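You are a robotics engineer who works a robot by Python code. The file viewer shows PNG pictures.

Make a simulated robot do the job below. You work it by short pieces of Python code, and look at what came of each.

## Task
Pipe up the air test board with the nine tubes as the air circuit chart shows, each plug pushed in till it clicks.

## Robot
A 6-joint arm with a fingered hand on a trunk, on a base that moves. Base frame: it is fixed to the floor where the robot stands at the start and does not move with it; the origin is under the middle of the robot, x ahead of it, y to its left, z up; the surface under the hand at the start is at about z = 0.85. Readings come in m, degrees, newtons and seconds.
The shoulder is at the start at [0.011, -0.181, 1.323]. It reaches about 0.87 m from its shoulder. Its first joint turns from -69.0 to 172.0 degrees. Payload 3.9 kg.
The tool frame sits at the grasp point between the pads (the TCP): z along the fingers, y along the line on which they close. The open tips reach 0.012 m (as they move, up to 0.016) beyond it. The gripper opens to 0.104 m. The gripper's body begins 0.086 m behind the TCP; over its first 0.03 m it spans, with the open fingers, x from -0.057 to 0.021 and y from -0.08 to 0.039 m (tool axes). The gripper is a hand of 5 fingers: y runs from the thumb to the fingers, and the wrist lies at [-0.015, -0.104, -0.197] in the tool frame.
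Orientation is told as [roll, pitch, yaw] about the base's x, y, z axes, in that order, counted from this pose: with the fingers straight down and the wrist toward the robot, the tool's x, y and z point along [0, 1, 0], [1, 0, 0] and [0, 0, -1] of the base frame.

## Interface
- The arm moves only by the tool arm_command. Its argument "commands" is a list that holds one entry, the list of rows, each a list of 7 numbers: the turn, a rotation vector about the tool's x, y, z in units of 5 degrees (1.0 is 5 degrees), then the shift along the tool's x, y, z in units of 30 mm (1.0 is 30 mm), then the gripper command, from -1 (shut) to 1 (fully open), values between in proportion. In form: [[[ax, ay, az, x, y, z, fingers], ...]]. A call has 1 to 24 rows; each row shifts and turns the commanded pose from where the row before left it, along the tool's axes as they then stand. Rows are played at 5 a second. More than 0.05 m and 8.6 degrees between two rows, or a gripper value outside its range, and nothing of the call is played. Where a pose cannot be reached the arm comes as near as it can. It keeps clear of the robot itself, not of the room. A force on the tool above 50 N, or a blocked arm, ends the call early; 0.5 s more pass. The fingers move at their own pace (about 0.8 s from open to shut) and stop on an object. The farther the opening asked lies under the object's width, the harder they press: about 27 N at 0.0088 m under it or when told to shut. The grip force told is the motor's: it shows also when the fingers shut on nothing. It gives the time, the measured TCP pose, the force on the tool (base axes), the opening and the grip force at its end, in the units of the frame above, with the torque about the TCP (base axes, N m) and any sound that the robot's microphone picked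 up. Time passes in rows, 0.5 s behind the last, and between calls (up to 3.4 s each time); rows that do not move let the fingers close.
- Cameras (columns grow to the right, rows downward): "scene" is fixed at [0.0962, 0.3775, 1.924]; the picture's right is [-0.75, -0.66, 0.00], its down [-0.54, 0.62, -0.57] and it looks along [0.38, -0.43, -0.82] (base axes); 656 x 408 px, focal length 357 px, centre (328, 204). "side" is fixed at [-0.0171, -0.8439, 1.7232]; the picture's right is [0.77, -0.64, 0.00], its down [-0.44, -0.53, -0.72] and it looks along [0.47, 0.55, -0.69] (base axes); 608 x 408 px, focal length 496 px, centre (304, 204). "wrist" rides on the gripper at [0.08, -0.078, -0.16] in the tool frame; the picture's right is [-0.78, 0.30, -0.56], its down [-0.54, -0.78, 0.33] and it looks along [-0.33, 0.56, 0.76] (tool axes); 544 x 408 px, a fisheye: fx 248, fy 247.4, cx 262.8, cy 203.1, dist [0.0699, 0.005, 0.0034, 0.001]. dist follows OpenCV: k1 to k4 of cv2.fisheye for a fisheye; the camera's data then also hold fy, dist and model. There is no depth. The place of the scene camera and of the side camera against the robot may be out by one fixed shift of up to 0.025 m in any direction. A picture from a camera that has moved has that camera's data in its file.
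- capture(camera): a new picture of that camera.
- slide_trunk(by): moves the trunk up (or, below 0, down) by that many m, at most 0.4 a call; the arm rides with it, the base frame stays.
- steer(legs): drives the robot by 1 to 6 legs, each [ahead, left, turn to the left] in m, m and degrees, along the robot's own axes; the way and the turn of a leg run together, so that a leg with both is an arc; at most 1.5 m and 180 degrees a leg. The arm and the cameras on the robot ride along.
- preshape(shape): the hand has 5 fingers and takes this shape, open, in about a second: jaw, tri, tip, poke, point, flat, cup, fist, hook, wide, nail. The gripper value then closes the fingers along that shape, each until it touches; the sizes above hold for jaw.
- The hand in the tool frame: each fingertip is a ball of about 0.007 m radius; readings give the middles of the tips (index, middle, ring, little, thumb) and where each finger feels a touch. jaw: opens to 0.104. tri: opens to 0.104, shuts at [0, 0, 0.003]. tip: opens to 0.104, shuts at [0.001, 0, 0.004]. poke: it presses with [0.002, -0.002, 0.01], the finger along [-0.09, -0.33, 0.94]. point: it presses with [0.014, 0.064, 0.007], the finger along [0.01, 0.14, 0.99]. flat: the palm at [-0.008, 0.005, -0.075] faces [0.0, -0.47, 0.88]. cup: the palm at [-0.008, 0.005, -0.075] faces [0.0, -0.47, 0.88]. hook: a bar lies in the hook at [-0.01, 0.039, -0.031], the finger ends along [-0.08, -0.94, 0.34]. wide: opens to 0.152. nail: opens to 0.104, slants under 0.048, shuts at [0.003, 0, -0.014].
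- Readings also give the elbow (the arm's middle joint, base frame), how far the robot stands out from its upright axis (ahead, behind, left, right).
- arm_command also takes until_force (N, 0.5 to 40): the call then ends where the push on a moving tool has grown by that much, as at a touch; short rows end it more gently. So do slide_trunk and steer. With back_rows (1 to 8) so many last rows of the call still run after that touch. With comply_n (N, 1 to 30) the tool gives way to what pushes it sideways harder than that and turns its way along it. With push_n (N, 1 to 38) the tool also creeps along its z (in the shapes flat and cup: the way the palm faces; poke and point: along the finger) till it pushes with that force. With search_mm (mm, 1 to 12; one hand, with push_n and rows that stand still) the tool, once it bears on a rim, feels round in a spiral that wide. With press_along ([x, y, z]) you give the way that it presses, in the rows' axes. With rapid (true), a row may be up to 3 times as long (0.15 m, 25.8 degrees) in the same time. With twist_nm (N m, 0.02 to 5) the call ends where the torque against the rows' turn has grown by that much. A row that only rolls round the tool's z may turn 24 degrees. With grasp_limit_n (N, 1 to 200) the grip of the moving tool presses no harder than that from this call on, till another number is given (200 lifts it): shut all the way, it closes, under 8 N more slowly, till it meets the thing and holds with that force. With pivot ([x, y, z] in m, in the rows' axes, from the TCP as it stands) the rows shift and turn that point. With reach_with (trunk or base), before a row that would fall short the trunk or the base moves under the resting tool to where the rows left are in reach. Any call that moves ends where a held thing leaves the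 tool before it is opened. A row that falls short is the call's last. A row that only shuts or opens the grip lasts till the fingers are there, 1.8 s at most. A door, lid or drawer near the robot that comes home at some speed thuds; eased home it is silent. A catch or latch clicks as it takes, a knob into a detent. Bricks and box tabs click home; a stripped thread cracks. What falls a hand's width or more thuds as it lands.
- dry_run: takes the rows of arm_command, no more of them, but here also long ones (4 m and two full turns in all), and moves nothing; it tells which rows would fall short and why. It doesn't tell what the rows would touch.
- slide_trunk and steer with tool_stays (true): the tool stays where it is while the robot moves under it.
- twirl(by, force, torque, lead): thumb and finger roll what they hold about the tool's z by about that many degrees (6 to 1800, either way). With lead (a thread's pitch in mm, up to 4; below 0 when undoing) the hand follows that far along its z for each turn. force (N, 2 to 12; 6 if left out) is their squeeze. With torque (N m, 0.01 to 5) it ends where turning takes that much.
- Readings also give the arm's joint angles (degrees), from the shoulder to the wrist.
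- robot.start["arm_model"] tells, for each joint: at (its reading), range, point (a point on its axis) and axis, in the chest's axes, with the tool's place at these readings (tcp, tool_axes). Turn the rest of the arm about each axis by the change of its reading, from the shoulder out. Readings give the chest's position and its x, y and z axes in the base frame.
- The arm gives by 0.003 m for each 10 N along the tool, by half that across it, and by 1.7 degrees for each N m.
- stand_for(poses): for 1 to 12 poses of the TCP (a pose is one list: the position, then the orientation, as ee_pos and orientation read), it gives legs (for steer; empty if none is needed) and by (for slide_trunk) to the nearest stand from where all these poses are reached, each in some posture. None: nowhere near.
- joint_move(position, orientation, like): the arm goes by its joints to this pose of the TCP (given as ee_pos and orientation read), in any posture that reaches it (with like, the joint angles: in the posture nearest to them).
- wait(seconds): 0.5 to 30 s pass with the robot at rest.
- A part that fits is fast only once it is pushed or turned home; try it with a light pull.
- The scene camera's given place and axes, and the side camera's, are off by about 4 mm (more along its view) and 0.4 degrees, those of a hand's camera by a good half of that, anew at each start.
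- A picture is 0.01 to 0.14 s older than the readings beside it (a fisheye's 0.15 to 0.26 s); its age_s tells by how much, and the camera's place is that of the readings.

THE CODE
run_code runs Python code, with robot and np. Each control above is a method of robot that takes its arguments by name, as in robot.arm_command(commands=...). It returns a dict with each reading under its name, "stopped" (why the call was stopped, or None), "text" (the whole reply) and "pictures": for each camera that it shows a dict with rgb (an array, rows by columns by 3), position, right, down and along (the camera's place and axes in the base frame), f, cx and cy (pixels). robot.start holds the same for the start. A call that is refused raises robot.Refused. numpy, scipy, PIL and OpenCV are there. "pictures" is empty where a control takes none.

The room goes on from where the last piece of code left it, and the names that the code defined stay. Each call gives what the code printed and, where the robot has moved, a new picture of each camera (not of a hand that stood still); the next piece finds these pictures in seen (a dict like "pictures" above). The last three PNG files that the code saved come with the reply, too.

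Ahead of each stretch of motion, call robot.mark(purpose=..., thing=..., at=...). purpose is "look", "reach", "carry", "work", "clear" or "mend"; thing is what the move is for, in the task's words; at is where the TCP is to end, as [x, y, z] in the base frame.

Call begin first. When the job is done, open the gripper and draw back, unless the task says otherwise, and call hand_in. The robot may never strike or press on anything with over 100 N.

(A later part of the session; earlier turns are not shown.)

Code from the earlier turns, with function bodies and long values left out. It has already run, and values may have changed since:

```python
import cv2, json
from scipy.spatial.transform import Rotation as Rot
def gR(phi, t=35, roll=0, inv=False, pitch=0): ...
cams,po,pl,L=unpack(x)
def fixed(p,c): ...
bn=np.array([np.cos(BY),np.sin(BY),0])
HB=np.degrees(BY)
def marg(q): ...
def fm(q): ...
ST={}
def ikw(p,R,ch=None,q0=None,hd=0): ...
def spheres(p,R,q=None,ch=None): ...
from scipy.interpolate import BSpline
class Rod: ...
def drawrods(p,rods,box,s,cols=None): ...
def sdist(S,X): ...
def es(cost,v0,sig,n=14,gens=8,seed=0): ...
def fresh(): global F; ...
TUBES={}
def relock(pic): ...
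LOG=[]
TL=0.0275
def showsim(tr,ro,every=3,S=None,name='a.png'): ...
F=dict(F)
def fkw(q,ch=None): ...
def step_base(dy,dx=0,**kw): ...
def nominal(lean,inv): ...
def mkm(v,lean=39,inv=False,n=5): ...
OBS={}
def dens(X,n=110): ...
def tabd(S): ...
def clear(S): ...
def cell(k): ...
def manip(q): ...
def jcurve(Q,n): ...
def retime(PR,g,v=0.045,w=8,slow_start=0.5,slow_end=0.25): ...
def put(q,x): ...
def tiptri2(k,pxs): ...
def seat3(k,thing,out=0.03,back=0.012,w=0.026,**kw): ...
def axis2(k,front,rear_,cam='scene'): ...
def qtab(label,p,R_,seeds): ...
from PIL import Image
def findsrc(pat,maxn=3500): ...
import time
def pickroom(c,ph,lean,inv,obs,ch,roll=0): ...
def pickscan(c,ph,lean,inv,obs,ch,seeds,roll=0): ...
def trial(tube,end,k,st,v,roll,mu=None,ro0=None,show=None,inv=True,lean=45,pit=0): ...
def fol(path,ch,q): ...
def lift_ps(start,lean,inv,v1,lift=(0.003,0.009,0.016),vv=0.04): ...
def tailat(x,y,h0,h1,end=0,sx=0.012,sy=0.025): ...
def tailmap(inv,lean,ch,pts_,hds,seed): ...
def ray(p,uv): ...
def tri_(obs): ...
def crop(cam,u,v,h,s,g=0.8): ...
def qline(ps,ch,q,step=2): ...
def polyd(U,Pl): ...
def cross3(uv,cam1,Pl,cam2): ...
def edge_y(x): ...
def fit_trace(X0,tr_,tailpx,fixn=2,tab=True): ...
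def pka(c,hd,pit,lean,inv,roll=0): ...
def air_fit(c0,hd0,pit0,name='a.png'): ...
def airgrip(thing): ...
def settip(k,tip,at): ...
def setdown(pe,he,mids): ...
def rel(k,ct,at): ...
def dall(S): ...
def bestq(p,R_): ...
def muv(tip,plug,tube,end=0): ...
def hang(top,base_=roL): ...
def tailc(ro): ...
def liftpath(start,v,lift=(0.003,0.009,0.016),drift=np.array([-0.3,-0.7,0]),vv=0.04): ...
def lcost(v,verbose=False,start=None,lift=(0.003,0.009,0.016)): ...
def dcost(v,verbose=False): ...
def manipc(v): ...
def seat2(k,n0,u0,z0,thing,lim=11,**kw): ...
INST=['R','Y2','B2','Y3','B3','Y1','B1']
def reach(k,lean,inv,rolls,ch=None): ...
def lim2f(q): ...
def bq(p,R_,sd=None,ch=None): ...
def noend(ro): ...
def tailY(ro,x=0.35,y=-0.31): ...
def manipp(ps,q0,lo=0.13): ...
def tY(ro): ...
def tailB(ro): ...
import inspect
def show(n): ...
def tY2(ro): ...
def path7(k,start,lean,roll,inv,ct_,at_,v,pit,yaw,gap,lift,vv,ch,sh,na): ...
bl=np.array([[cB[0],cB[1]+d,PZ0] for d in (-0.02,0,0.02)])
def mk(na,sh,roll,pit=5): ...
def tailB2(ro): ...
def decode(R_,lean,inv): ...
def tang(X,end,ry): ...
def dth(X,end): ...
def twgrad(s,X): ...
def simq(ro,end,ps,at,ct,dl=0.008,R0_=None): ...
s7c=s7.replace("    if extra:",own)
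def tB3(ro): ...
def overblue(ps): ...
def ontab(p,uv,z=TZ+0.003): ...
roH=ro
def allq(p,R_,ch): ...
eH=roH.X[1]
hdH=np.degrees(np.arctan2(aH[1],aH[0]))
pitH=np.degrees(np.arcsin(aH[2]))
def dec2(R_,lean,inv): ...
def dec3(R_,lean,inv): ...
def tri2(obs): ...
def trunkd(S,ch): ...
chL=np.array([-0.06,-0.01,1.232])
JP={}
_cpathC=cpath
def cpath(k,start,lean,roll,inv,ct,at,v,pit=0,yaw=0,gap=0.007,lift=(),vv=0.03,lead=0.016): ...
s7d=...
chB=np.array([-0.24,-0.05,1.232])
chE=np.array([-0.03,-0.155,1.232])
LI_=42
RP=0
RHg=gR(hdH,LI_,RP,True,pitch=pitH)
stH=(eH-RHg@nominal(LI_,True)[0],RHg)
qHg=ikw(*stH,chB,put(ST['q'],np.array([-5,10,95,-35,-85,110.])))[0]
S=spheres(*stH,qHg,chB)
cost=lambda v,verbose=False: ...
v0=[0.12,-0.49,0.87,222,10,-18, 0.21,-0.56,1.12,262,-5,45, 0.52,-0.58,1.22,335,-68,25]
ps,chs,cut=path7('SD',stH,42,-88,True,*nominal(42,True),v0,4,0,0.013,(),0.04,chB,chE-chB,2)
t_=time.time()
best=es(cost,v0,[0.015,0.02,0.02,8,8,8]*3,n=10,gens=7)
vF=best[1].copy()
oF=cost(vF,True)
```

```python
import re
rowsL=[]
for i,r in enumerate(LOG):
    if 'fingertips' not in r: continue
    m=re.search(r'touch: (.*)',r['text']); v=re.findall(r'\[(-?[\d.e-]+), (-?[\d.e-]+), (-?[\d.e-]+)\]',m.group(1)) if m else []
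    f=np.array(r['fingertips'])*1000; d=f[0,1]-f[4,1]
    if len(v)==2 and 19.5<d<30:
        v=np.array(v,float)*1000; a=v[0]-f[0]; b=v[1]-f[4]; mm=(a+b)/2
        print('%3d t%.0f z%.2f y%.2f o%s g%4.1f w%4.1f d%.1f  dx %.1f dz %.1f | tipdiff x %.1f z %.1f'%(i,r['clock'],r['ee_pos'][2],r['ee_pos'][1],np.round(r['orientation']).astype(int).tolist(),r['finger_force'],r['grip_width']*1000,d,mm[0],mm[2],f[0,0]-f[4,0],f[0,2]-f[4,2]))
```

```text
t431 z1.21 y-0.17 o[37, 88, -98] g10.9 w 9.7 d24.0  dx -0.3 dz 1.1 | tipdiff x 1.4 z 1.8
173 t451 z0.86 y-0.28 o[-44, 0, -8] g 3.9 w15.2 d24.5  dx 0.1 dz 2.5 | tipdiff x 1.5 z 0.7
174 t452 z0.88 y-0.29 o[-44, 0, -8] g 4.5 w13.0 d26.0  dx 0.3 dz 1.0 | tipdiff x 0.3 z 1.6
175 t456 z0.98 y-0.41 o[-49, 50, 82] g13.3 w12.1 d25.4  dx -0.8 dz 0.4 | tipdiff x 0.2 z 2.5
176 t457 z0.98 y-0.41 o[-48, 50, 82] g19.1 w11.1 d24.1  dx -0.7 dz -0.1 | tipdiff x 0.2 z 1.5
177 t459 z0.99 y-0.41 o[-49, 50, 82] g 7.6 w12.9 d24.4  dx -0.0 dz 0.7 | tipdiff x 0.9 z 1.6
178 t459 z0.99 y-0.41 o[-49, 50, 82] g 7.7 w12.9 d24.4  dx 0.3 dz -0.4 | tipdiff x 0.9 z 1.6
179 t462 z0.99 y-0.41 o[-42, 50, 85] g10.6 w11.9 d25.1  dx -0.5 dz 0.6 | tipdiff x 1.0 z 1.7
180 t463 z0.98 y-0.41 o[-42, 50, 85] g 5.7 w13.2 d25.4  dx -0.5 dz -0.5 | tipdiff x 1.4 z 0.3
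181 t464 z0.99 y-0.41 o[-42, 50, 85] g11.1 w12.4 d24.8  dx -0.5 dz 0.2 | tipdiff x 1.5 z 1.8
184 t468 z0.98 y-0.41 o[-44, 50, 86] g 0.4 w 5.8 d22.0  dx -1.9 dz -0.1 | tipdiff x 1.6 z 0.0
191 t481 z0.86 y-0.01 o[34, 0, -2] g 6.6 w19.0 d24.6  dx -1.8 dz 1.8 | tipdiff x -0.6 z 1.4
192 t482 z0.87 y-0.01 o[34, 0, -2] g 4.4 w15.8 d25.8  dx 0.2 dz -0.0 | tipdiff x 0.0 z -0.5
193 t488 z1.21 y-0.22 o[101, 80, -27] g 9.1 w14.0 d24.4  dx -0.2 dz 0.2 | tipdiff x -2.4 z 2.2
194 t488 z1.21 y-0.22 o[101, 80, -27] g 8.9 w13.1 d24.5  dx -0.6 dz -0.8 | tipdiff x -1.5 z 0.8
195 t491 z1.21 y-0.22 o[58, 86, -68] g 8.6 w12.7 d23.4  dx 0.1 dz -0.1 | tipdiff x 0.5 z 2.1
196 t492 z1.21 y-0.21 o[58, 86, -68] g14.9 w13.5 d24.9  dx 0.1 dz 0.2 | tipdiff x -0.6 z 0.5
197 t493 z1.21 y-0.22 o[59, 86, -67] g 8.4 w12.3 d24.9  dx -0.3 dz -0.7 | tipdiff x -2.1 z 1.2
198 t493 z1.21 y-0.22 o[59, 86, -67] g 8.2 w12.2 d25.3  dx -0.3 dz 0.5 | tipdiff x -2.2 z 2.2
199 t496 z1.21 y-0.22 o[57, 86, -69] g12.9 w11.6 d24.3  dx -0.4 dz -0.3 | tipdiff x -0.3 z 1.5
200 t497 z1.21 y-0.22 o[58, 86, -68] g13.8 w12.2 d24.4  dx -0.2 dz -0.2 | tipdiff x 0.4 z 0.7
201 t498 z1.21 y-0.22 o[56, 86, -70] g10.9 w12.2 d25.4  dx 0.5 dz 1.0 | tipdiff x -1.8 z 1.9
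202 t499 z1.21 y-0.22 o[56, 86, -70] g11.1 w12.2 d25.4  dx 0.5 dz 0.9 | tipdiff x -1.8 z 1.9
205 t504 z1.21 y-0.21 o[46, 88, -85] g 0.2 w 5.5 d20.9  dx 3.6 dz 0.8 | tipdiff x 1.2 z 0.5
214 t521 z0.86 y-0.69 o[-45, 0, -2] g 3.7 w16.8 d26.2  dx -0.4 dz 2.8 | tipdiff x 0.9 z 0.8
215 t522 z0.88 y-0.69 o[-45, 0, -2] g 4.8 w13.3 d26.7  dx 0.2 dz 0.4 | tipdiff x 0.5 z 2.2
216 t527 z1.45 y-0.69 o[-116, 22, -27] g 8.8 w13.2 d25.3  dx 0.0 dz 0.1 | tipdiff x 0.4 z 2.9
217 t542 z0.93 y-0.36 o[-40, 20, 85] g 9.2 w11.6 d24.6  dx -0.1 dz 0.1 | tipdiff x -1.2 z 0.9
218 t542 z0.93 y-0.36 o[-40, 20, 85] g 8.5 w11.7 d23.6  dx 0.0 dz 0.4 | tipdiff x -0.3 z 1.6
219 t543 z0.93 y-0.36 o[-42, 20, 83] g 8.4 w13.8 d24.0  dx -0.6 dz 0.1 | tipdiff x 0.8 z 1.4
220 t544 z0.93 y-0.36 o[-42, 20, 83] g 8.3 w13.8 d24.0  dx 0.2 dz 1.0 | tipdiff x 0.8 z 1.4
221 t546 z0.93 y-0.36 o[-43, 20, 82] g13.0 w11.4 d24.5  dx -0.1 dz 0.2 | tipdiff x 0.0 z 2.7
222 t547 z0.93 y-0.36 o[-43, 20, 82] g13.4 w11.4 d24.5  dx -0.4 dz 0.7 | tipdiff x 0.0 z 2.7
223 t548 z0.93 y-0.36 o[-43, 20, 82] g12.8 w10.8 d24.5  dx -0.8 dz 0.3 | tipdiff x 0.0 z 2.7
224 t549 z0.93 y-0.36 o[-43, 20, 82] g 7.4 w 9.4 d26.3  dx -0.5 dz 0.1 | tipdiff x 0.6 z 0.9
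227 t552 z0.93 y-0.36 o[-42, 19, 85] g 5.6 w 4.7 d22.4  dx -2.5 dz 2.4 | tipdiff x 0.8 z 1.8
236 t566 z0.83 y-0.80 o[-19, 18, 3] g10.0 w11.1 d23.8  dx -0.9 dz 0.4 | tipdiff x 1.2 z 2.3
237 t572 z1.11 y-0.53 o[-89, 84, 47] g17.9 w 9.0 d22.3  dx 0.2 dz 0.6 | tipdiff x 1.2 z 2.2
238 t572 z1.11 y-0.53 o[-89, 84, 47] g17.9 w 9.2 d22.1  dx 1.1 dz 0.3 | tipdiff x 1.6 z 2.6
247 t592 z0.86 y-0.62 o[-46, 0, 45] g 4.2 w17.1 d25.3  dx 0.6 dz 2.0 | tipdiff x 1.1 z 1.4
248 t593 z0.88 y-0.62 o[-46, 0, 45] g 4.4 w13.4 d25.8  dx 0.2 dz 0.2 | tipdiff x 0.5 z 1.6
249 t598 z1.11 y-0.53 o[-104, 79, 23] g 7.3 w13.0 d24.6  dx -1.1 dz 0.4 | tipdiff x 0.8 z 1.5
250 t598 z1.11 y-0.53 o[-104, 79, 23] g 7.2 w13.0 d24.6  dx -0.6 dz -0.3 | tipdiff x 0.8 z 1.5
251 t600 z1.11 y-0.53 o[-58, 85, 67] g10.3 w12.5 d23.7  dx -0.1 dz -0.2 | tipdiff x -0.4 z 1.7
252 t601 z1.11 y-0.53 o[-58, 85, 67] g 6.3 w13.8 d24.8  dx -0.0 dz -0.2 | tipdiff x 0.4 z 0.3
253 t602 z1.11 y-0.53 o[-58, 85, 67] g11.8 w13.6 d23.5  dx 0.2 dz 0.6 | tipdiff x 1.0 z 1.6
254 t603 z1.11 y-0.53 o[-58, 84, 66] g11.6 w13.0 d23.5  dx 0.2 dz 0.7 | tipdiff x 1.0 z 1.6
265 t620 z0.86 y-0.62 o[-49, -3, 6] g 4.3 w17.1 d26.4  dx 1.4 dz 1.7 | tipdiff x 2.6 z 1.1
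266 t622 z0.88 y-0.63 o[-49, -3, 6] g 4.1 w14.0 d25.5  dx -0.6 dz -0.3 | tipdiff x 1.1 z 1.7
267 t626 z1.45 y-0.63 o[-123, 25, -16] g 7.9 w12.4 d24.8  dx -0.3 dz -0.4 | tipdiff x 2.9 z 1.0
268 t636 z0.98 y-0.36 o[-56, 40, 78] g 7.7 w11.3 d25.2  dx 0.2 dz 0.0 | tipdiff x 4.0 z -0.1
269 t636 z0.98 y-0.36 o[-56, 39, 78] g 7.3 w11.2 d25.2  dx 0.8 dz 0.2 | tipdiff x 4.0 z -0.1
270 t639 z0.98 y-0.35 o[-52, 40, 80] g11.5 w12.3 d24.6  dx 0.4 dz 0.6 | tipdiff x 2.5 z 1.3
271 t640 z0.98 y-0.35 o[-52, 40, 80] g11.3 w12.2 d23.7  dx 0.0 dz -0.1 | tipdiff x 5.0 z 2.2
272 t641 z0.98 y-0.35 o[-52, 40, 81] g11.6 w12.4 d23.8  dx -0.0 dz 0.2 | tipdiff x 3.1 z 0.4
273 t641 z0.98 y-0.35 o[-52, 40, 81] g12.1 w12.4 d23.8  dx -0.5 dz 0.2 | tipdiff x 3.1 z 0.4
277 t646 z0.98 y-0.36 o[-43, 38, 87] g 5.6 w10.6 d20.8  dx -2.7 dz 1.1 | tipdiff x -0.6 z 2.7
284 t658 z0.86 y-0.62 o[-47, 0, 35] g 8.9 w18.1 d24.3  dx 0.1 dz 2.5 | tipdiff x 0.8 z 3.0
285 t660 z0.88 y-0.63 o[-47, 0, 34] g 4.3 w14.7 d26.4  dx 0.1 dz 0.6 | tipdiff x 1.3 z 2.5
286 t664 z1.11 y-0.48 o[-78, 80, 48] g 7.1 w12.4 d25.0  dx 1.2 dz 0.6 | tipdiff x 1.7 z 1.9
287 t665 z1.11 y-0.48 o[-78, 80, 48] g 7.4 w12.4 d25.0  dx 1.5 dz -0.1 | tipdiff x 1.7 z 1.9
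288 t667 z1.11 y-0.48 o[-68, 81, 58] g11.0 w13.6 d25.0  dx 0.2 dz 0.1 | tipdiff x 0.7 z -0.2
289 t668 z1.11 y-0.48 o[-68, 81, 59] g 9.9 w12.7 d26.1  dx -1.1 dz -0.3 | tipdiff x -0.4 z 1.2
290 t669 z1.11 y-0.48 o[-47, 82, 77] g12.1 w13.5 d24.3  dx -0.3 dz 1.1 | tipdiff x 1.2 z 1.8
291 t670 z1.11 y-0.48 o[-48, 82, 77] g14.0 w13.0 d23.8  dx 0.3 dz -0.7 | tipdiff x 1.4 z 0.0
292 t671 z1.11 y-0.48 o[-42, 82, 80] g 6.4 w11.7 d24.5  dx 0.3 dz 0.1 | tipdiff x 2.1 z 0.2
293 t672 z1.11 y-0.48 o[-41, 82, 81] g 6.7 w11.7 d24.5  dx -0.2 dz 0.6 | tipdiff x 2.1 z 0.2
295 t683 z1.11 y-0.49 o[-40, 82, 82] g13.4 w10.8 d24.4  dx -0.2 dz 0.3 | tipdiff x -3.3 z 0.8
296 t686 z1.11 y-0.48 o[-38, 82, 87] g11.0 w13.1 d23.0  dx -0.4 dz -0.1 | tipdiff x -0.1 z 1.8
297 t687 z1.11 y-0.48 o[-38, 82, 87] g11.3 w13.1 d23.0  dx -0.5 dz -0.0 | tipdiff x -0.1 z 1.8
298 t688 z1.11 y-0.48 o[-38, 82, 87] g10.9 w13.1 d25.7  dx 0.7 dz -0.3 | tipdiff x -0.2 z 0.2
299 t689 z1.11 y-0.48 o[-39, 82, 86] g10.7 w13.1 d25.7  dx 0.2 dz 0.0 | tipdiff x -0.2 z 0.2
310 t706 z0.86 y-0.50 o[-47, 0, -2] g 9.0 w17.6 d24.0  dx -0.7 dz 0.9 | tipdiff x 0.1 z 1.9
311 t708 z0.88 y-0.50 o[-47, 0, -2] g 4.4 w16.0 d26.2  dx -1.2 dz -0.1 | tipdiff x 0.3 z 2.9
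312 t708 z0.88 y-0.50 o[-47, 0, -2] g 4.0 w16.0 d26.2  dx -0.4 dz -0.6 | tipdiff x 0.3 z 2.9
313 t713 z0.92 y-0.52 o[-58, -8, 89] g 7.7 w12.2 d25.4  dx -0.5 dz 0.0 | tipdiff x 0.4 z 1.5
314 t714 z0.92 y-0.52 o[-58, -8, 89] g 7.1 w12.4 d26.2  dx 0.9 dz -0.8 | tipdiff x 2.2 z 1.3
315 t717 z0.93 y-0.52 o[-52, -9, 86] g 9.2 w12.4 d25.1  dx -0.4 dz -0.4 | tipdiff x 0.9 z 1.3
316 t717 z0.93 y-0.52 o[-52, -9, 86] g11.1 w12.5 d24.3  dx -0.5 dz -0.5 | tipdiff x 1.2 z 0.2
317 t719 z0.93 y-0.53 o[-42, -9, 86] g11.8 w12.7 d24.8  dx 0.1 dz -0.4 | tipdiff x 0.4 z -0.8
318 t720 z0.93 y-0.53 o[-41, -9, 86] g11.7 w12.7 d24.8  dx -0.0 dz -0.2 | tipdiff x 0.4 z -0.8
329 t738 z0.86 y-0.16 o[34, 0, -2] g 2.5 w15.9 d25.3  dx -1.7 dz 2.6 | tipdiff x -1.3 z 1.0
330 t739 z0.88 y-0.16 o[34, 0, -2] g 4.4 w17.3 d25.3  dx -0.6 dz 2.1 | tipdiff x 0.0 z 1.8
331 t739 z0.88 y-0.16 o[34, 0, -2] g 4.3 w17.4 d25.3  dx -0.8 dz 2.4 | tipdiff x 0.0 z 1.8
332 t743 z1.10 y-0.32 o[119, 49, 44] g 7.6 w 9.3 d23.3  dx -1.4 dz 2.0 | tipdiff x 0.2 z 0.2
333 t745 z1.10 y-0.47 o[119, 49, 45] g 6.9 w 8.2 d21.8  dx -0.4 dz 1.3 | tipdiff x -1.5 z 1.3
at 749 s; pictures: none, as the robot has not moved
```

```python
def curve(W,n):
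    Q=[Rot.from_matrix(a[1]).as_quat() for a in W]
    for i in range(1,len(Q)):
        if Q[i]@Q[i-1]<0: Q[i]=-Q[i]
    Cc=np.array([np.r_[a[0],q] for a,q in zip(W,Q)]); m=len(Cc); k=min(2,m-1); t=np.r_[np.zeros(k),np.linspace(0,1,m-k+1),np.ones(k)]
    D=BSpline(t,Cc,k)(np.linspace(0,1,n+1)[1:]); Rs=Rot.from_quat(D[:,3:7]).as_matrix(); return [(d[:3],R_,-1) for d,R_ in zip(D,Rs)]
def swing(v,start,lean,inv,k,roll,pit,chB,chE,na,nA=18,nB=4,nC=4,gap=0.013):
    M=mkm(v,lean,inv,6); M=[(np.array(m[0],float),m[1]) for m in M]; ct_,at_=nominal(lean,inv); Rf=gR(HB,lean,roll,inv,pitch=pit); pf=po[k]-bn*gap-Rf@(ct_+at_*TL); sh=chE-chB
    A=curve([start]+M[:na],nA); B=[(A[-1][0]+sh*s,A[-1][1],-1) for s in np.linspace(0,1,nB+1)[1:]]; C=curve([B[-1][:2]]+M[na:]+[(pf-bn*0.016,Rf),(pf,Rf)],nC)
    return A+B+C,[chB]*nA+[chB+sh*s for s in np.linspace(0,1,nB+1)[1:]]+[chE]*nC
OBX=np.concatenate([dens(TUBES[n].X,50) for n in INST])
def sres(v,start,q0,lean,inv,k,roll,pit,chB,chE,na,ro0,end=0,show_=False,**kw):
    ps,chs=swing(v,start,lean,inv,k,roll,pit,chB,chE,na,**kw); ct_,at_=nominal(lean,inv); q=q0.copy(); o=[]; T=[]
    for (p,R_,g),ch in zip(ps,chs):
        q,e=ikw(p,R_,ch,q); S=spheres(p,R_,q,ch); b,t=clear(S); lim2=-3-9*np.clip((q[0]-10)/20,0,1)+6*np.clip((2-q[0])/12,0,1); td=trunkd(S[:-7],ch).min()
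        d=(np.linalg.norm(S[:,None,:3]-OBX[None],axis=2).min(1)-S[:,3]-0.003).min()
        o+=[e/0.002,max(0,0.018-b)/0.004,max(0,0.03-t)/0.006,max(0,8-marg(q))/2,max(0,0.17-manip(q))/0.02,max(0,lim2+5-q[1])/2,max(0,45-q[3])/4,max(0,0.04-td)/0.01,max(0,0.03-d)/0.008]; T.append((q.copy(),manip(q),t,td,d,trunkd(S,ch).min()))
    OBS.clear(); ro,tr,Ms=simq(ro0,end,ps,at_,ct_,dl=0.03)
    kd=np.array([np.linalg.norm(dens(X,50)[:,None]-bl[None],axis=2).min() for X in tr])
    P_=np.array([start[0]]+[p for p,_,_ in ps]); L=np.linalg.norm(np.diff(P_,axis=0),axis=1); Rs=Rot.from_matrix(np.array([start[1]]+[R_ for _,R_,_ in ps])); A=(Rs[:-1].inv()*Rs[1:]).magnitude()
    if show_:
        for (p,R_,g),t,m,kk in zip(ps,T,Ms,kd): print(p.round(3),np.round(dec3(R_,lean,inv)).astype(int),fm(t[0]),'m%.2f tab%d trunk%d/%d tubes%d'%(t[1],t[2]*1000,t[3]*1000,t[5]*1000,t[4]*1000),'M',m.round().astype(int),'blue',int(kk*1000))
        showsim(tr,ro,every=2,S=spheres(*ps[-1][:2],q,chs[-1])); return ps,ro,tr
    return np.r_[o,np.maximum(0,np.hypot(Ms[:,0]/14,Ms[:,1]/42)-0.55)*6,Ms[:,0]/25,np.maximum(0,0.03-kd)/0.01,np.sqrt(4*L+1e-6),np.sqrt(0.5*A+1e-6)]
def lsq(f,v0,steps,its=4,tmax=85):
    v=np.array(v0,float); steps=np.array(steps,float); r0=f(v); t0=time.time(); lam=0.05; print('start %.2f'%(r0@r0))
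    for it in range(its):
        J=np.array([(f(v+np.eye(len(v))[i]*steps[i])-r0) for i in range(len(v))]).T; ok=False
        for tr_ in range(5):
            d=-np.linalg.solve(J.T@J+lam*np.eye(len(v)),J.T@r0); r1=f(v+d*steps)
            if r1@r1<r0@r0: v=v+d*steps; r0=r1; lam=max(lam/3,0.003); ok=True; break
            lam*=5
        print(it,'%.2f'%(r0@r0),'%.0fs'%(time.time()-t0))
        if not ok or time.time()-t0>tmax*(it+1)/(it+2): break
    return v
chB=np.array([-0.23,-0.06,1.232]); chE=np.array([-0.03,-0.14,1.232]); RHg=gR(hdH,40,10,True,pitch=pitH); stH=(eH-RHg@nominal(40,True)[0],RHg); qHg=ikw(*stH,chB,put(ST['q'],np.array([-5,10,95,-35,-85,110.])))[0]
f=lambda v,**kw: sres(v,stH,qHg,40,True,'SD',-88,6,chB,chE,4,roH,**kw)
v0=[0.11,-0.47,0.82,200,20,-15, 0.16,-0.54,1.02,225,15,45, 0.27,-0.52,1.17,290,-35,65, 0.385,-0.46,1.19,354,-86,32]
vF=lsq(f,v0,[0.004,0.004,0.004,2,2,2]*4,its=5); print(vF.round(3).tolist()); oF=f(vF,show_=True)
```

```text
start 122.21
0 16.24 10s
1 10.20 21s
2 6.55 31s
3 6.44 42s
4 6.36 52s
[0.095, -0.475, 0.815, 204.859, 16.569, -14.058, 0.157, -0.551, 1.012, 227.111, 9.158, 64.207, 0.256, -0.519, 1.162, 287.4, -41.035, 74.556, 0.39, -0.468, 1.199, 359.028, -95.062, 47.475]
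[ 0.146 -0.452  0.758] [183  18 -47] [0, 5, 94, -45, -93, 101] m0.47 tab43 trunk152/-15 tubes211 M [-6  0] blue 94
[ 0.131 -0.464  0.788] [193  20 -32] [1, 6, 96, -49, -97, 82] m0.47 tab41 trunk159/-8 tubes209 M [-5 -3] blue 98
[ 0.121 -0.476  0.819] [200  20 -17] [3, 7, 96, -54, -100, 64] m0.48 tab38 trunk168/-2 tubes212 M [ 0 -4] blue 100
[ 0.117 -0.488  0.85 ] [205  19  -2] [5, 8, 95, -60, -101, 48] m0.49 tab34 trunk178/1 tubes217 M [ 2 -4] blue 104
[ 0.119 -0.501  0.881] [209  19  12] [7, 9, 93, -66, -100, 34] m0.49 tab31 trunk188/6 tubes221 M [ 6 -6] blue 111
[ 0.126 -0.513  0.914] [213  18  25] [9, 10, 89, -73, -98, 22] m0.48 tab29 trunk200/13 tubes225 M [ 6 -9] blue 114
[ 0.137 -0.524  0.946] [216  17  38] [11, 11, 87, -79, -95, 12] m0.46 tab31 trunk210/21 tubes218 M [  3 -13] blue 107
[ 0.149 -0.533  0.977] [220  15  49] [11, 13, 86, -83, -91, 3] m0.45 tab35 trunk216/30 tubes208 M [  3 -19] blue 89
[ 0.162 -0.538  1.006] [225  12  57] [12, 14, 86, -86, -87, -5] m0.45 tab39 trunk221/39 tubes199 M [  0 -20] blue 83
[ 0.176 -0.54   1.034] [231   7  64] [13, 15, 87, -87, -83, -13] m0.44 tab48 trunk225/45 tubes191 M [ -1 -20] blue 81
[ 0.191 -0.539  1.061] [240   0  69] [14, 16, 89, -87, -79, -20] m0.43 tab60 trunk228/49 tubes184 M [ -1 -20] blue 82
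[ 0.207 -0.535  1.087] [250  -9  72] [16, 16, 91, -87, -76, -27] m0.43 tab77 trunk233/48 tubes175 M [  0 -19] blue 87
[ 0.225 -0.529  1.111] [263 -20  73] [18, 15, 92, -86, -72, -34] m0.42 tab96 trunk239/44 tubes167 M [  1 -18] blue 94
[ 0.249 -0.52   1.132] [285 -39  74] [21, 14, 93, -84, -67, -42] m0.40 tab114 trunk246/40 tubes157 M [  2 -18] blue 101
[ 0.277 -0.51   1.152] [311 -62  72] [23, 12, 93, -81, -62, -53] m0.37 tab129 trunk255/35 tubes147 M [  2 -18] blue 108
[ 0.31  -0.498  1.17 ] [333 -80  67] [27, 10, 94, -75, -57, -67] m0.34 tab145 trunk267/31 tubes137 M [  1 -19] blue 115
[ 0.348 -0.484  1.185] [348 -90  58] [31, 7, 94, -65, -54, -85] m0.32 tab161 trunk284/32 tubes131 M [  0 -21] blue 122
[ 0.39  -0.468  1.199] [359 -95  47] [36, 5, 93, -53, -54, -106] m0.32 tab179 trunk311/43 tubes127 M [ -1 -23] blue 131
[ 0.44  -0.488  1.199] [359 -95  47] [36, 5, 93, -53, -54, -106] m0.32 tab153 trunk311/43 tubes94 M [ -1 -14] blue 125
[ 0.49  -0.508  1.199] [359 -95  47] [36, 5, 93, -53, -54, -106] m0.32 tab125 trunk311/43 tubes63 M [ 0 -6] blue 121
[ 0.54  -0.528  1.199] [359 -95  47] [36, 5, 93, -53, -54, -106] m0.32 tab98 trunk311/43 tubes40 M [3 0] blue 119
[ 0.59  -0.548  1.199] [359 -95  47] [36, 5, 93, -53, -54, -106] m0.32 tab76 trunk311/43 tubes30 M [6 4] blue 123
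[ 0.601 -0.539  1.202] [357 -91  29] [45, 2, 93, -43, -72, -127] m0.40 tab104 trunk349/67 tubes38 M [ 5 -9] blue 135
[ 0.611 -0.533  1.205] [356 -89  16] [53, 1, 88, -40, -85, -137] m0.43 tab139 trunk387/96 tubes49 M [  4 -18] blue 147
[ 0.62  -0.53   1.206] [356 -88   9] [58, 0, 82, -39, -91, -140] m0.43 tab164 trunk412/119 tubes55 M [  4 -23] blue 156
[ 0.628 -0.529  1.206] [356 -88   6] [60, 0, 78, -39, -92, -141] m0.42 tab177 trunk425/129 tubes56 M [  3 -23] blue 161
at 749 s; pictures: a.png
```

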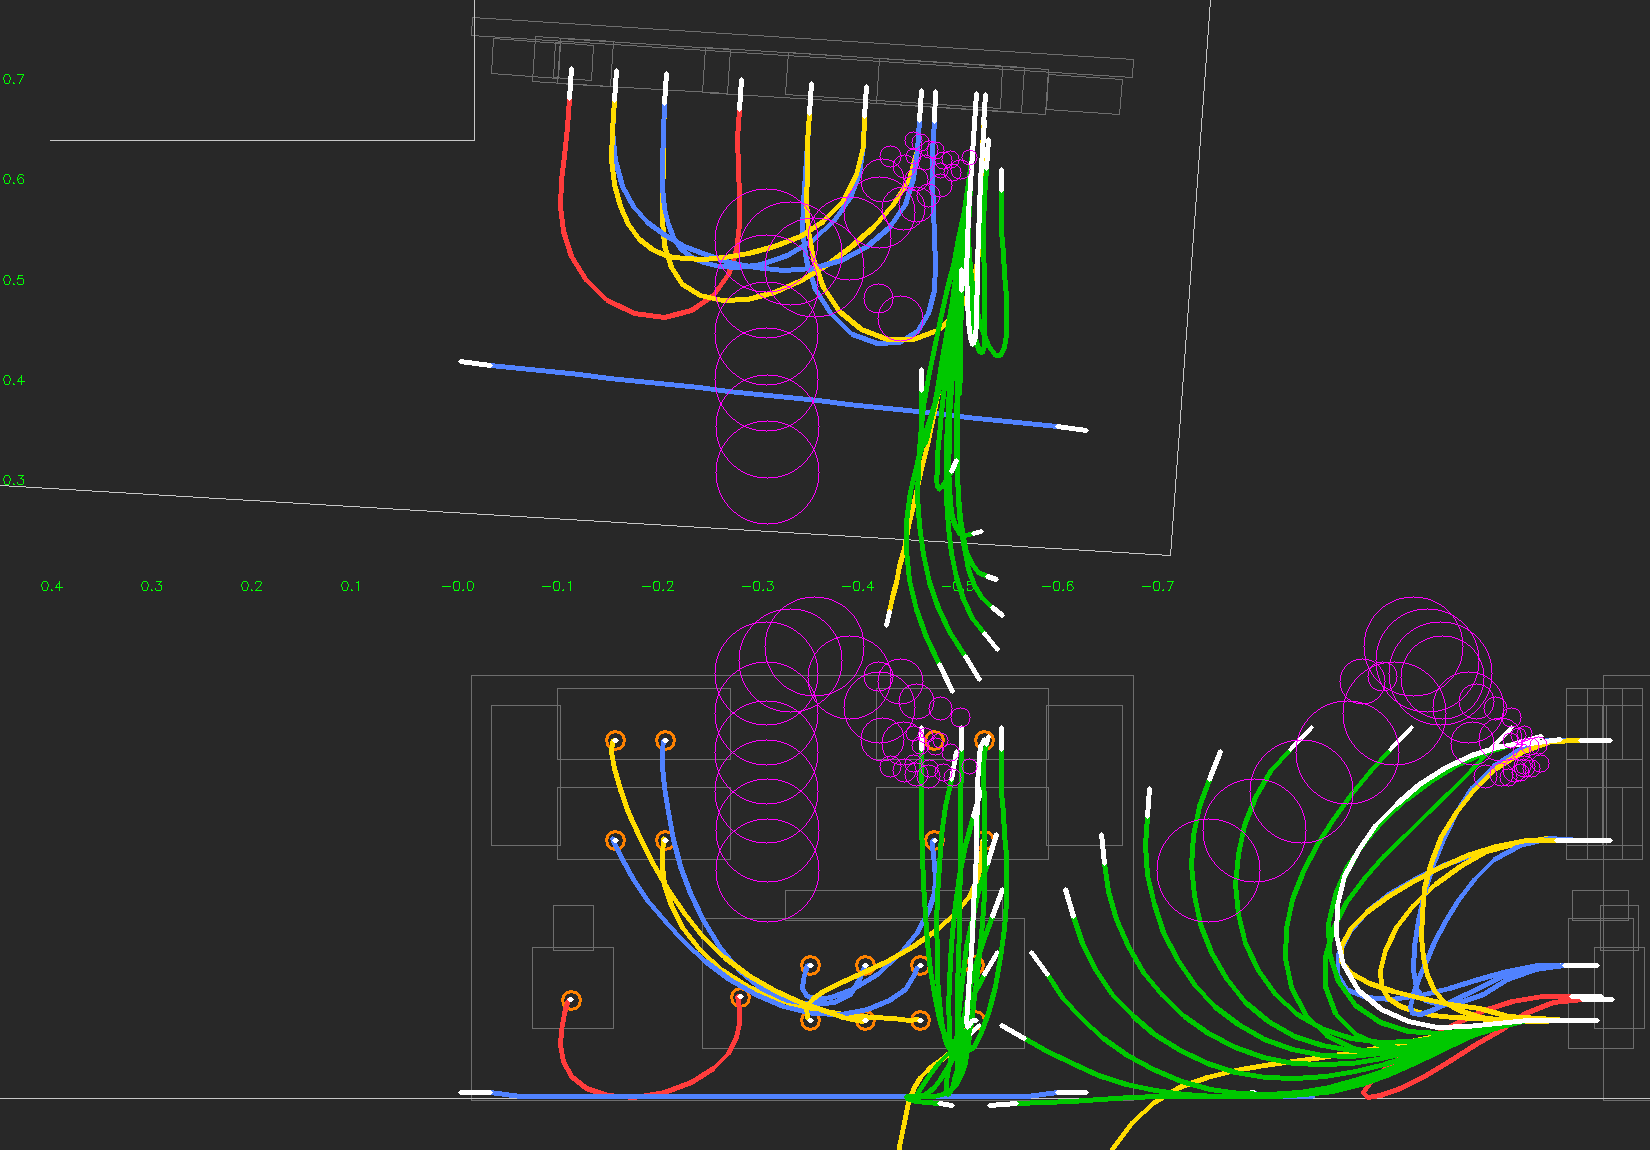

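```python
chS=np.array([-0.075,0.01,1.232]); RHg=gR(hdH,40,15,True,pitch=pitH); stH=(eH-RHg@nominal(40,True)[0],RHg); qHg=ikw(*stH,chS,put(ST['q'],np.array([-30,20,110,-25,-85,130.])))[0]; print(fm(qHg))
f1=lambda v,**kw: sres(v,stH,qHg,40,True,'SD',-88,6,chS,chS,3,roH,nA=15,nB=0,nC=9,**kw)
def swing(v,start,lean,inv,k,roll,pit,chB,chE,na,nA=18,nB=4,nC=4,gap=0.013):
    M=mkm(v,lean,inv,6); M=[(np.array(m[0],float),m[1]) for m in M]; ct_,at_=nominal(lean,inv); Rf=gR(HB,lean,roll,inv,pitch=pit); pf=po[k]-bn*gap-Rf@(ct_+at_*TL); sh=chE-chB
    if nB==0: A=curve([start]+M+[(pf-bn*0.016,Rf),(pf,Rf)],nA+nC); return A,[chB]*len(A)
    A=curve([start]+M[:na],nA); B=[(A[-1][0]+sh*s,A[-1][1],-1) for s in np.linspace(0,1,nB+1)[1:]]; C=curve([B[-1][:2]]+M[na:]+[(pf-bn*0.016,Rf),(pf,Rf)],nC)
    return A+B+C,[chB]*nA+[chB+sh*s for s in np.linspace(0,1,nB+1)[1:]]+[chE]*nC
v0=[0.13,-0.48,0.815,212,20,-14, 0.19,-0.55,1.01,235,9,60, 0.32,-0.54,1.16,295,-45,70, 0.48,-0.53,1.21,355,-90,40]
vF1=lsq(f1,v0,[0.004,0.004,0.004,2,2,2]*4,its=7); print(vF1.round(3).tolist()); oF1=f1(vF1,show_=True)
```

```text
[-27, 18, 107, -33, -87, 135]
start 11.77
0 6.61 10s
1 6.37 20s
2 6.07 32s
3 5.80 47s
4 5.80 65s
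5 5.79 81s
[0.12, -0.477, 0.82, 213.423, 21.884, -16.313, 0.184, -0.548, 0.998, 242.187, 9.635, 67.83, 0.308, -0.545, 1.15, 297.397, -49.675, 84.109, 0.479, -0.521, 1.204, 355.102, -100.766, 40.439]
[ 0.151 -0.455  0.767] [190  25 -44] [-30, 22, 113, -35, -92, 113] m0.35 tab36 trunk98/53 tubes208 M [-4  8] blue 91
[ 0.142 -0.47   0.805] [203  27 -25] [-31, 26, 116, -38, -96, 91] m0.31 tab34 trunk101/62 tubes214 M [-3  6] blue 94
[ 0.139 -0.486  0.842] [212  26  -7] [-30, 29, 117, -44, -98, 71] m0.30 tab31 trunk103/71 tubes225 M [0 4] blue 96
[ 0.144 -0.501  0.879] [218  24  11] [-29, 30, 115, -51, -98, 52] m0.32 tab30 trunk106/81 tubes236 M [2 4] blue 99
[ 0.155 -0.515  0.916] [223  23  30] [-27, 32, 112, -60, -96, 37] m0.35 tab32 trunk112/95 tubes217 M [1 6] blue 104
[ 0.17  -0.528  0.953] [228  21  46] [-26, 35, 109, -65, -93, 25] m0.36 tab40 trunk123/114 tubes201 M [1 7] blue 112
[ 0.188 -0.537  0.988] [233  17  59] [-26, 39, 108, -68, -91, 15] m0.34 tab47 trunk138/135 tubes185 M [2 1] blue 114
[ 0.208 -0.543  1.022] [240  11  68] [-25, 44, 108, -68, -90, 6] m0.31 tab50 trunk154/154 tubes168 M [-1 -7] blue 105
[ 0.231 -0.546  1.055] [247   3  74] [-22, 47, 108, -68, -88, -2] m0.28 tab48 trunk171/171 tubes151 M [ 1 -7] blue 84
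[ 0.257 -0.546  1.086] [256  -7  79] [-17, 48, 107, -68, -86, -10] m0.28 tab54 trunk188/181 tubes134 M [ 3 -6] blue 71
[ 0.284 -0.545  1.114] [278 -29  81] [-11, 47, 106, -68, -81, -19] m0.28 tab70 trunk204/187 tubes118 M [ 3 -3] blue 72
[ 0.314 -0.543  1.138] [313 -64  80] [-5, 45, 105, -66, -76, -29] m0.30 tab91 trunk220/186 tubes104 M [ 3 -3] blue 76
[ 0.346 -0.539  1.157] [336 -86  75] [1, 43, 105, -63, -70, -41] m0.31 tab109 trunk237/181 tubes94 M [ 3 -3] blue 83
[ 0.379 -0.535  1.172] [346 -95  67] [7, 40, 104, -58, -65, -56] m0.33 tab123 trunk254/169 tubes85 M [ 2 -5] blue 91
[ 0.415 -0.531  1.183] [350 -99  58] [15, 35, 104, -51, -62, -74] m0.36 tab131 trunk275/153 tubes76 M [ 1 -8] blue 100
[ 0.448 -0.527  1.192] [352 -99  49] [22, 31, 102, -43, -62, -92] m0.36 tab132 trunk301/134 tubes70 M [  0 -11] blue 109
[ 0.48  -0.525  1.198] [354 -98  40] [30, 27, 99, -36, -65, -107] m0.37 tab128 trunk330/125 tubes66 M [  0 -14] blue 118
[ 0.511 -0.524  1.203] [354 -97  32] [38, 24, 95, -31, -69, -119] m0.38 tab125 trunk363/125 tubes63 M [  0 -16] blue 126
[ 0.54  -0.524  1.205] [355 -95  25] [45, 22, 88, -27, -73, -128] m0.39 tab133 trunk398/133 tubes61 M [  1 -19] blue 135
[ 0.567 -0.526  1.205] [355 -92  18] [53, 20, 80, -25, -76, -134] m0.39 tab155 trunk434/149 tubes60 M [  1 -21] blue 143
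[ 0.589 -0.527  1.206] [355 -90  13] [59, 19, 72, -24, -78, -138] m0.37 tab181 trunk464/167 tubes59 M [  2 -22] blue 150
[ 0.606 -0.528  1.206] [356 -89   9] [64, 18, 64, -24, -78, -140] m0.34 tab206 trunk487/183 tubes58 M [  2 -23] blue 155
[ 0.62  -0.528  1.206] [356 -88   7] [68, 17, 57, -24, -77, -140] m0.30 tab225 trunk504/197 tubes57 M [  3 -24] blue 159
[ 0.628 -0.529  1.206] [356 -88   6] [71, 17, 53, -25, -75, -140] m0.28 tab238 trunk513/205 tubes56 M [  3 -23] blue 162
at 749 s; pictures: a.png
```

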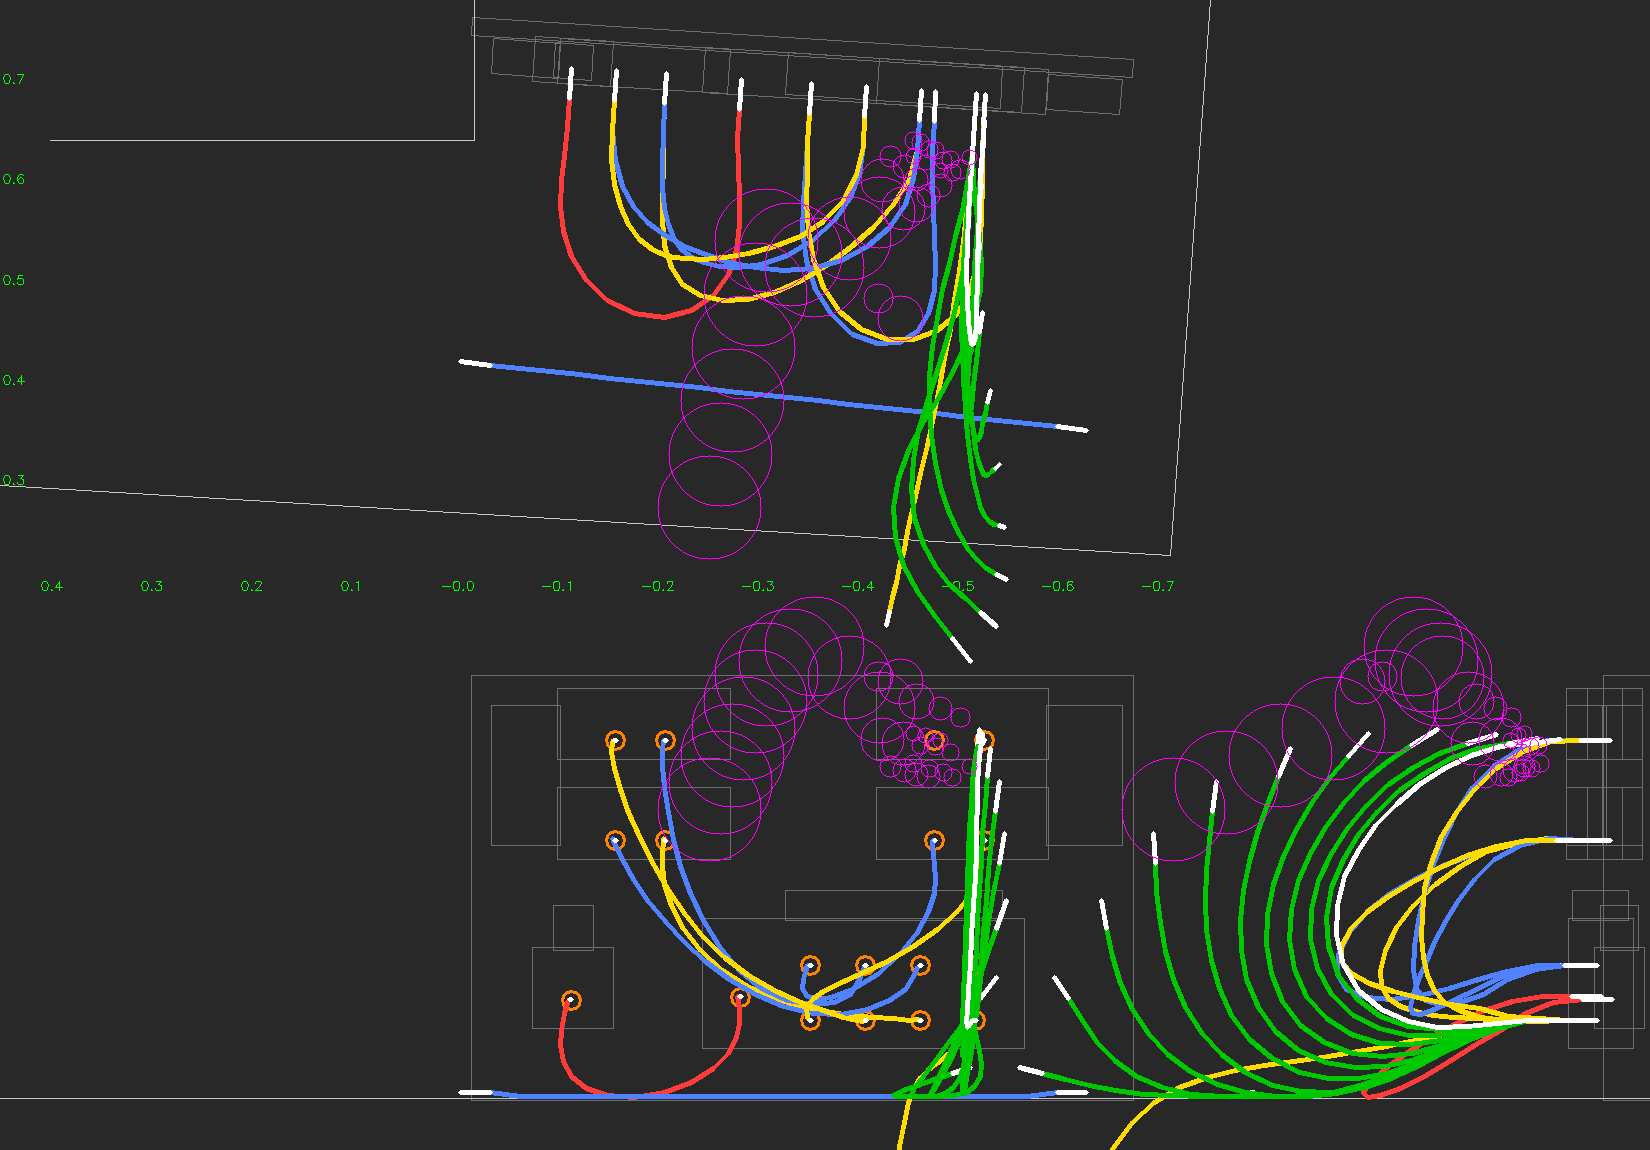

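```python
chS=np.array([-0.07,0.005,1.232]); d=chS-ST['ch']; d[2]=0
for s in np.linspace(0,1,7):
    c2=ST['ch']+d*s; S=spheres(ST['p']+d*s,ST['R'],ST['q'],c2); print((ST['p']+d*s).round(3),np.round(clear(S),3),{n:int(sdist(S,t.X)*1000) for n,t in TUBES.items() if sdist(S,t.X)<0.08})
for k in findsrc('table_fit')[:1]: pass
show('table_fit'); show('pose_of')
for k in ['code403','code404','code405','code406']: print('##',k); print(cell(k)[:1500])
```

```text
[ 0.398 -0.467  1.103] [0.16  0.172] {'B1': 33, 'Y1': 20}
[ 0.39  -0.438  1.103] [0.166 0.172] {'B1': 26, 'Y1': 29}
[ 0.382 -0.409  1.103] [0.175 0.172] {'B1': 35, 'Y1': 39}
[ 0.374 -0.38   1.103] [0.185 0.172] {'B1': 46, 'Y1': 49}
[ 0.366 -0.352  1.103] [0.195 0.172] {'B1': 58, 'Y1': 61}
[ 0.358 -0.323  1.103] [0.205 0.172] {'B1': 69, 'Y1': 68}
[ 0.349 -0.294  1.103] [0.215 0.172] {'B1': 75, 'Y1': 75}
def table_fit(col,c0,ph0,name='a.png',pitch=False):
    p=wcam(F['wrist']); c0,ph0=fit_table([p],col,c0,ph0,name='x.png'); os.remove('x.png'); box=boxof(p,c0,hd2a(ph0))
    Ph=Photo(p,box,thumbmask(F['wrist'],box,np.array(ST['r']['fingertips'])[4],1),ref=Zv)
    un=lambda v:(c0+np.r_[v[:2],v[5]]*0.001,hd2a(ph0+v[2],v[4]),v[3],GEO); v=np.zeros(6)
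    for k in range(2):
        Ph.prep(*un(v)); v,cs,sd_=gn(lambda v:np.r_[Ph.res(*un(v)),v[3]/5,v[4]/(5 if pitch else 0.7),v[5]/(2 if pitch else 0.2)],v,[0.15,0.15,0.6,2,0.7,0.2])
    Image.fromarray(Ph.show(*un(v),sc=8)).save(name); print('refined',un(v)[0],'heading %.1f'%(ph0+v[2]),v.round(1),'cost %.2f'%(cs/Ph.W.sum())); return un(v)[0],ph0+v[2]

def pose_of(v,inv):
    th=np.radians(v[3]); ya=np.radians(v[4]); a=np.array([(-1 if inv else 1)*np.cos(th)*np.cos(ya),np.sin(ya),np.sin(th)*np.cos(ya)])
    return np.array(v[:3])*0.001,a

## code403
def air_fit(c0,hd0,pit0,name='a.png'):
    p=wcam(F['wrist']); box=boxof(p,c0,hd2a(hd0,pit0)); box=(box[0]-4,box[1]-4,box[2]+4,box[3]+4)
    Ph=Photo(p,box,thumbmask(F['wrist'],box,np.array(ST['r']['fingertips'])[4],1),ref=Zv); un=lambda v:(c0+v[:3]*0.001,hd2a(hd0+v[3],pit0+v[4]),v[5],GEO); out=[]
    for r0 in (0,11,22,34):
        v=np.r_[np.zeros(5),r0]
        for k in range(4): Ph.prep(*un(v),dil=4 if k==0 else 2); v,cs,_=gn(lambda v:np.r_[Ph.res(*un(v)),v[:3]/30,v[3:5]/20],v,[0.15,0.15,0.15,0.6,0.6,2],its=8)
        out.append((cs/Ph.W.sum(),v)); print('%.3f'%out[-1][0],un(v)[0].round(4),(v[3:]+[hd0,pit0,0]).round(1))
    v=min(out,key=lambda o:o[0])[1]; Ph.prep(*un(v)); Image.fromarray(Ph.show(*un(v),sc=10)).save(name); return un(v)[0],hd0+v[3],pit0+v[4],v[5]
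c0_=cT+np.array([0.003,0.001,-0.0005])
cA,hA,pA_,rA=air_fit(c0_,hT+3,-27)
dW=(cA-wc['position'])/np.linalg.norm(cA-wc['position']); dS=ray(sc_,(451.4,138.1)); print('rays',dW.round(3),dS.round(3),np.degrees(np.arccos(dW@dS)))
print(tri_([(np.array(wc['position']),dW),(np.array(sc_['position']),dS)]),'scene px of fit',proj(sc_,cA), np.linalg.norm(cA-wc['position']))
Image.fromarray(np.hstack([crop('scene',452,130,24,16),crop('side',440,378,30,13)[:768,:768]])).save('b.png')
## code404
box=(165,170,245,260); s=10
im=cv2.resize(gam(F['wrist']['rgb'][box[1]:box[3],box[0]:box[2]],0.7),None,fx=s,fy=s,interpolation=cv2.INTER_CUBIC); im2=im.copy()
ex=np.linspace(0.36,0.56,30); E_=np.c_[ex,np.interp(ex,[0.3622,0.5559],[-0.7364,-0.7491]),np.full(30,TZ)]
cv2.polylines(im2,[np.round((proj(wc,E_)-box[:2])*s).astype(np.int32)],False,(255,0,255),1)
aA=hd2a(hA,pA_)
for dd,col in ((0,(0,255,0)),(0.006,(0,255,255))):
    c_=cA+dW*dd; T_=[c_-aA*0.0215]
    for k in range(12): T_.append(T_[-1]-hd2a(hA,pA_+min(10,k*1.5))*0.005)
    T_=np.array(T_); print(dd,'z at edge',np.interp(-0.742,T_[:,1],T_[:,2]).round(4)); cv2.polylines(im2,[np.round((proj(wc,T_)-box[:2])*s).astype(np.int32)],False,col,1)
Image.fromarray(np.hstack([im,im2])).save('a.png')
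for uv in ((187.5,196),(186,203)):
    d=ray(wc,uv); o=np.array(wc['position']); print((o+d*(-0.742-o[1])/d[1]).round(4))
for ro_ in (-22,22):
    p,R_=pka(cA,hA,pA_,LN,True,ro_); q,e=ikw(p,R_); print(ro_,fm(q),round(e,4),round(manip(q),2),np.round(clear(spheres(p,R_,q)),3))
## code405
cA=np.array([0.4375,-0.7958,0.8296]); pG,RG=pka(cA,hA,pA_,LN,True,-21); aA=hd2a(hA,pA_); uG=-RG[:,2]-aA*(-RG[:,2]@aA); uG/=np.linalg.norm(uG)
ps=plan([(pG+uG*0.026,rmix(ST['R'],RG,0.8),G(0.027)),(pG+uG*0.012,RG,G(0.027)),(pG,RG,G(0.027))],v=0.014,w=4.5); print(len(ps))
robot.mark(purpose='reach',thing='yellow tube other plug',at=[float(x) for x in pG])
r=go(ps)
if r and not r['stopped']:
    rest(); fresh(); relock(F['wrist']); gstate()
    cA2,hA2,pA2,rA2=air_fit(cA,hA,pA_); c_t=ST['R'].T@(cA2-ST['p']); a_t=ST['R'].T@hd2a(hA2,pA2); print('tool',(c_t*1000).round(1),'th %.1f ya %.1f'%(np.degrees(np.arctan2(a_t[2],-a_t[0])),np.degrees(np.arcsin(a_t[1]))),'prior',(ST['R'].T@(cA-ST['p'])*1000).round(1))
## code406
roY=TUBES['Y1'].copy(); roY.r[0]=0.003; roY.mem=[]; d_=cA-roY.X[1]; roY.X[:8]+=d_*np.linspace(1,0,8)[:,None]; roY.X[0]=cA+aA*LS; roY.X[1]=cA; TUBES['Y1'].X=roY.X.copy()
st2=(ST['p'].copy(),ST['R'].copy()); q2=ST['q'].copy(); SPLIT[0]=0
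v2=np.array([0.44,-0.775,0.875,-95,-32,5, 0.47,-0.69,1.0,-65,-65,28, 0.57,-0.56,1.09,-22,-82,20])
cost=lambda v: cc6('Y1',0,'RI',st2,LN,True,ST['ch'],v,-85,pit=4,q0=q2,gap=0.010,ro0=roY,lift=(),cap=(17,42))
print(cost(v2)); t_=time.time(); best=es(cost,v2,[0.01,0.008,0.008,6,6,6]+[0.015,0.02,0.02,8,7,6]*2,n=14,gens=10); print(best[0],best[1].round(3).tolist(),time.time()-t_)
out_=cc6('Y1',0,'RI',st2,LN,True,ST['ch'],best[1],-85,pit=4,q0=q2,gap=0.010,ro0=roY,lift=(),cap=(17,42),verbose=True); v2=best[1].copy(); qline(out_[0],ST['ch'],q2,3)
at 749 s; pictures: none, as the robot has not moved
```

```python
robot.mark(purpose='mend',thing='yellow tube plug hanging over the table edge',at=(ST['p']+d).tolist())
r=step_base(float(d[1]),float(d[0])); print(r['stopped'],ST['p'],ST['ch'],ST['hd'])
fresh(); relock(F['wrist']); sc_,sd_=fixed(F['scene'],'scene'),fixed(F['side'],'side')
Image.fromarray(np.hstack([cv2.resize(F['scene']['rgb'][170:270,410:510],None,fx=9,fy=9,interpolation=cv2.INTER_CUBIC),drawrods(sc_,[roH.X],(410,170,510,270),9)])).save('a.png')
Image.fromarray(drawrods(sd_,[roH.X],(180,280,400,408),7)).save('b.png')
```

```text
t 751.4 p [0.346, -0.2894, 1.1042] o [118.5, 49.1, 45.0] F [0.0, 0.3, 0.4] w 0.0001 15.7 q [21, 62, 88, 141, -96, 70] | stops so far: 1, the hardest at 84 N
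base [-0.0537, 0.0144, 0.1] [-0.0714, 0.0104, 1.2336]
None [ 0.346  -0.2894  1.1042] [-0.0714  0.0104  1.2336] 0.1
at 751 s; pictures: scene, wrist, side, a.png, b.png
```

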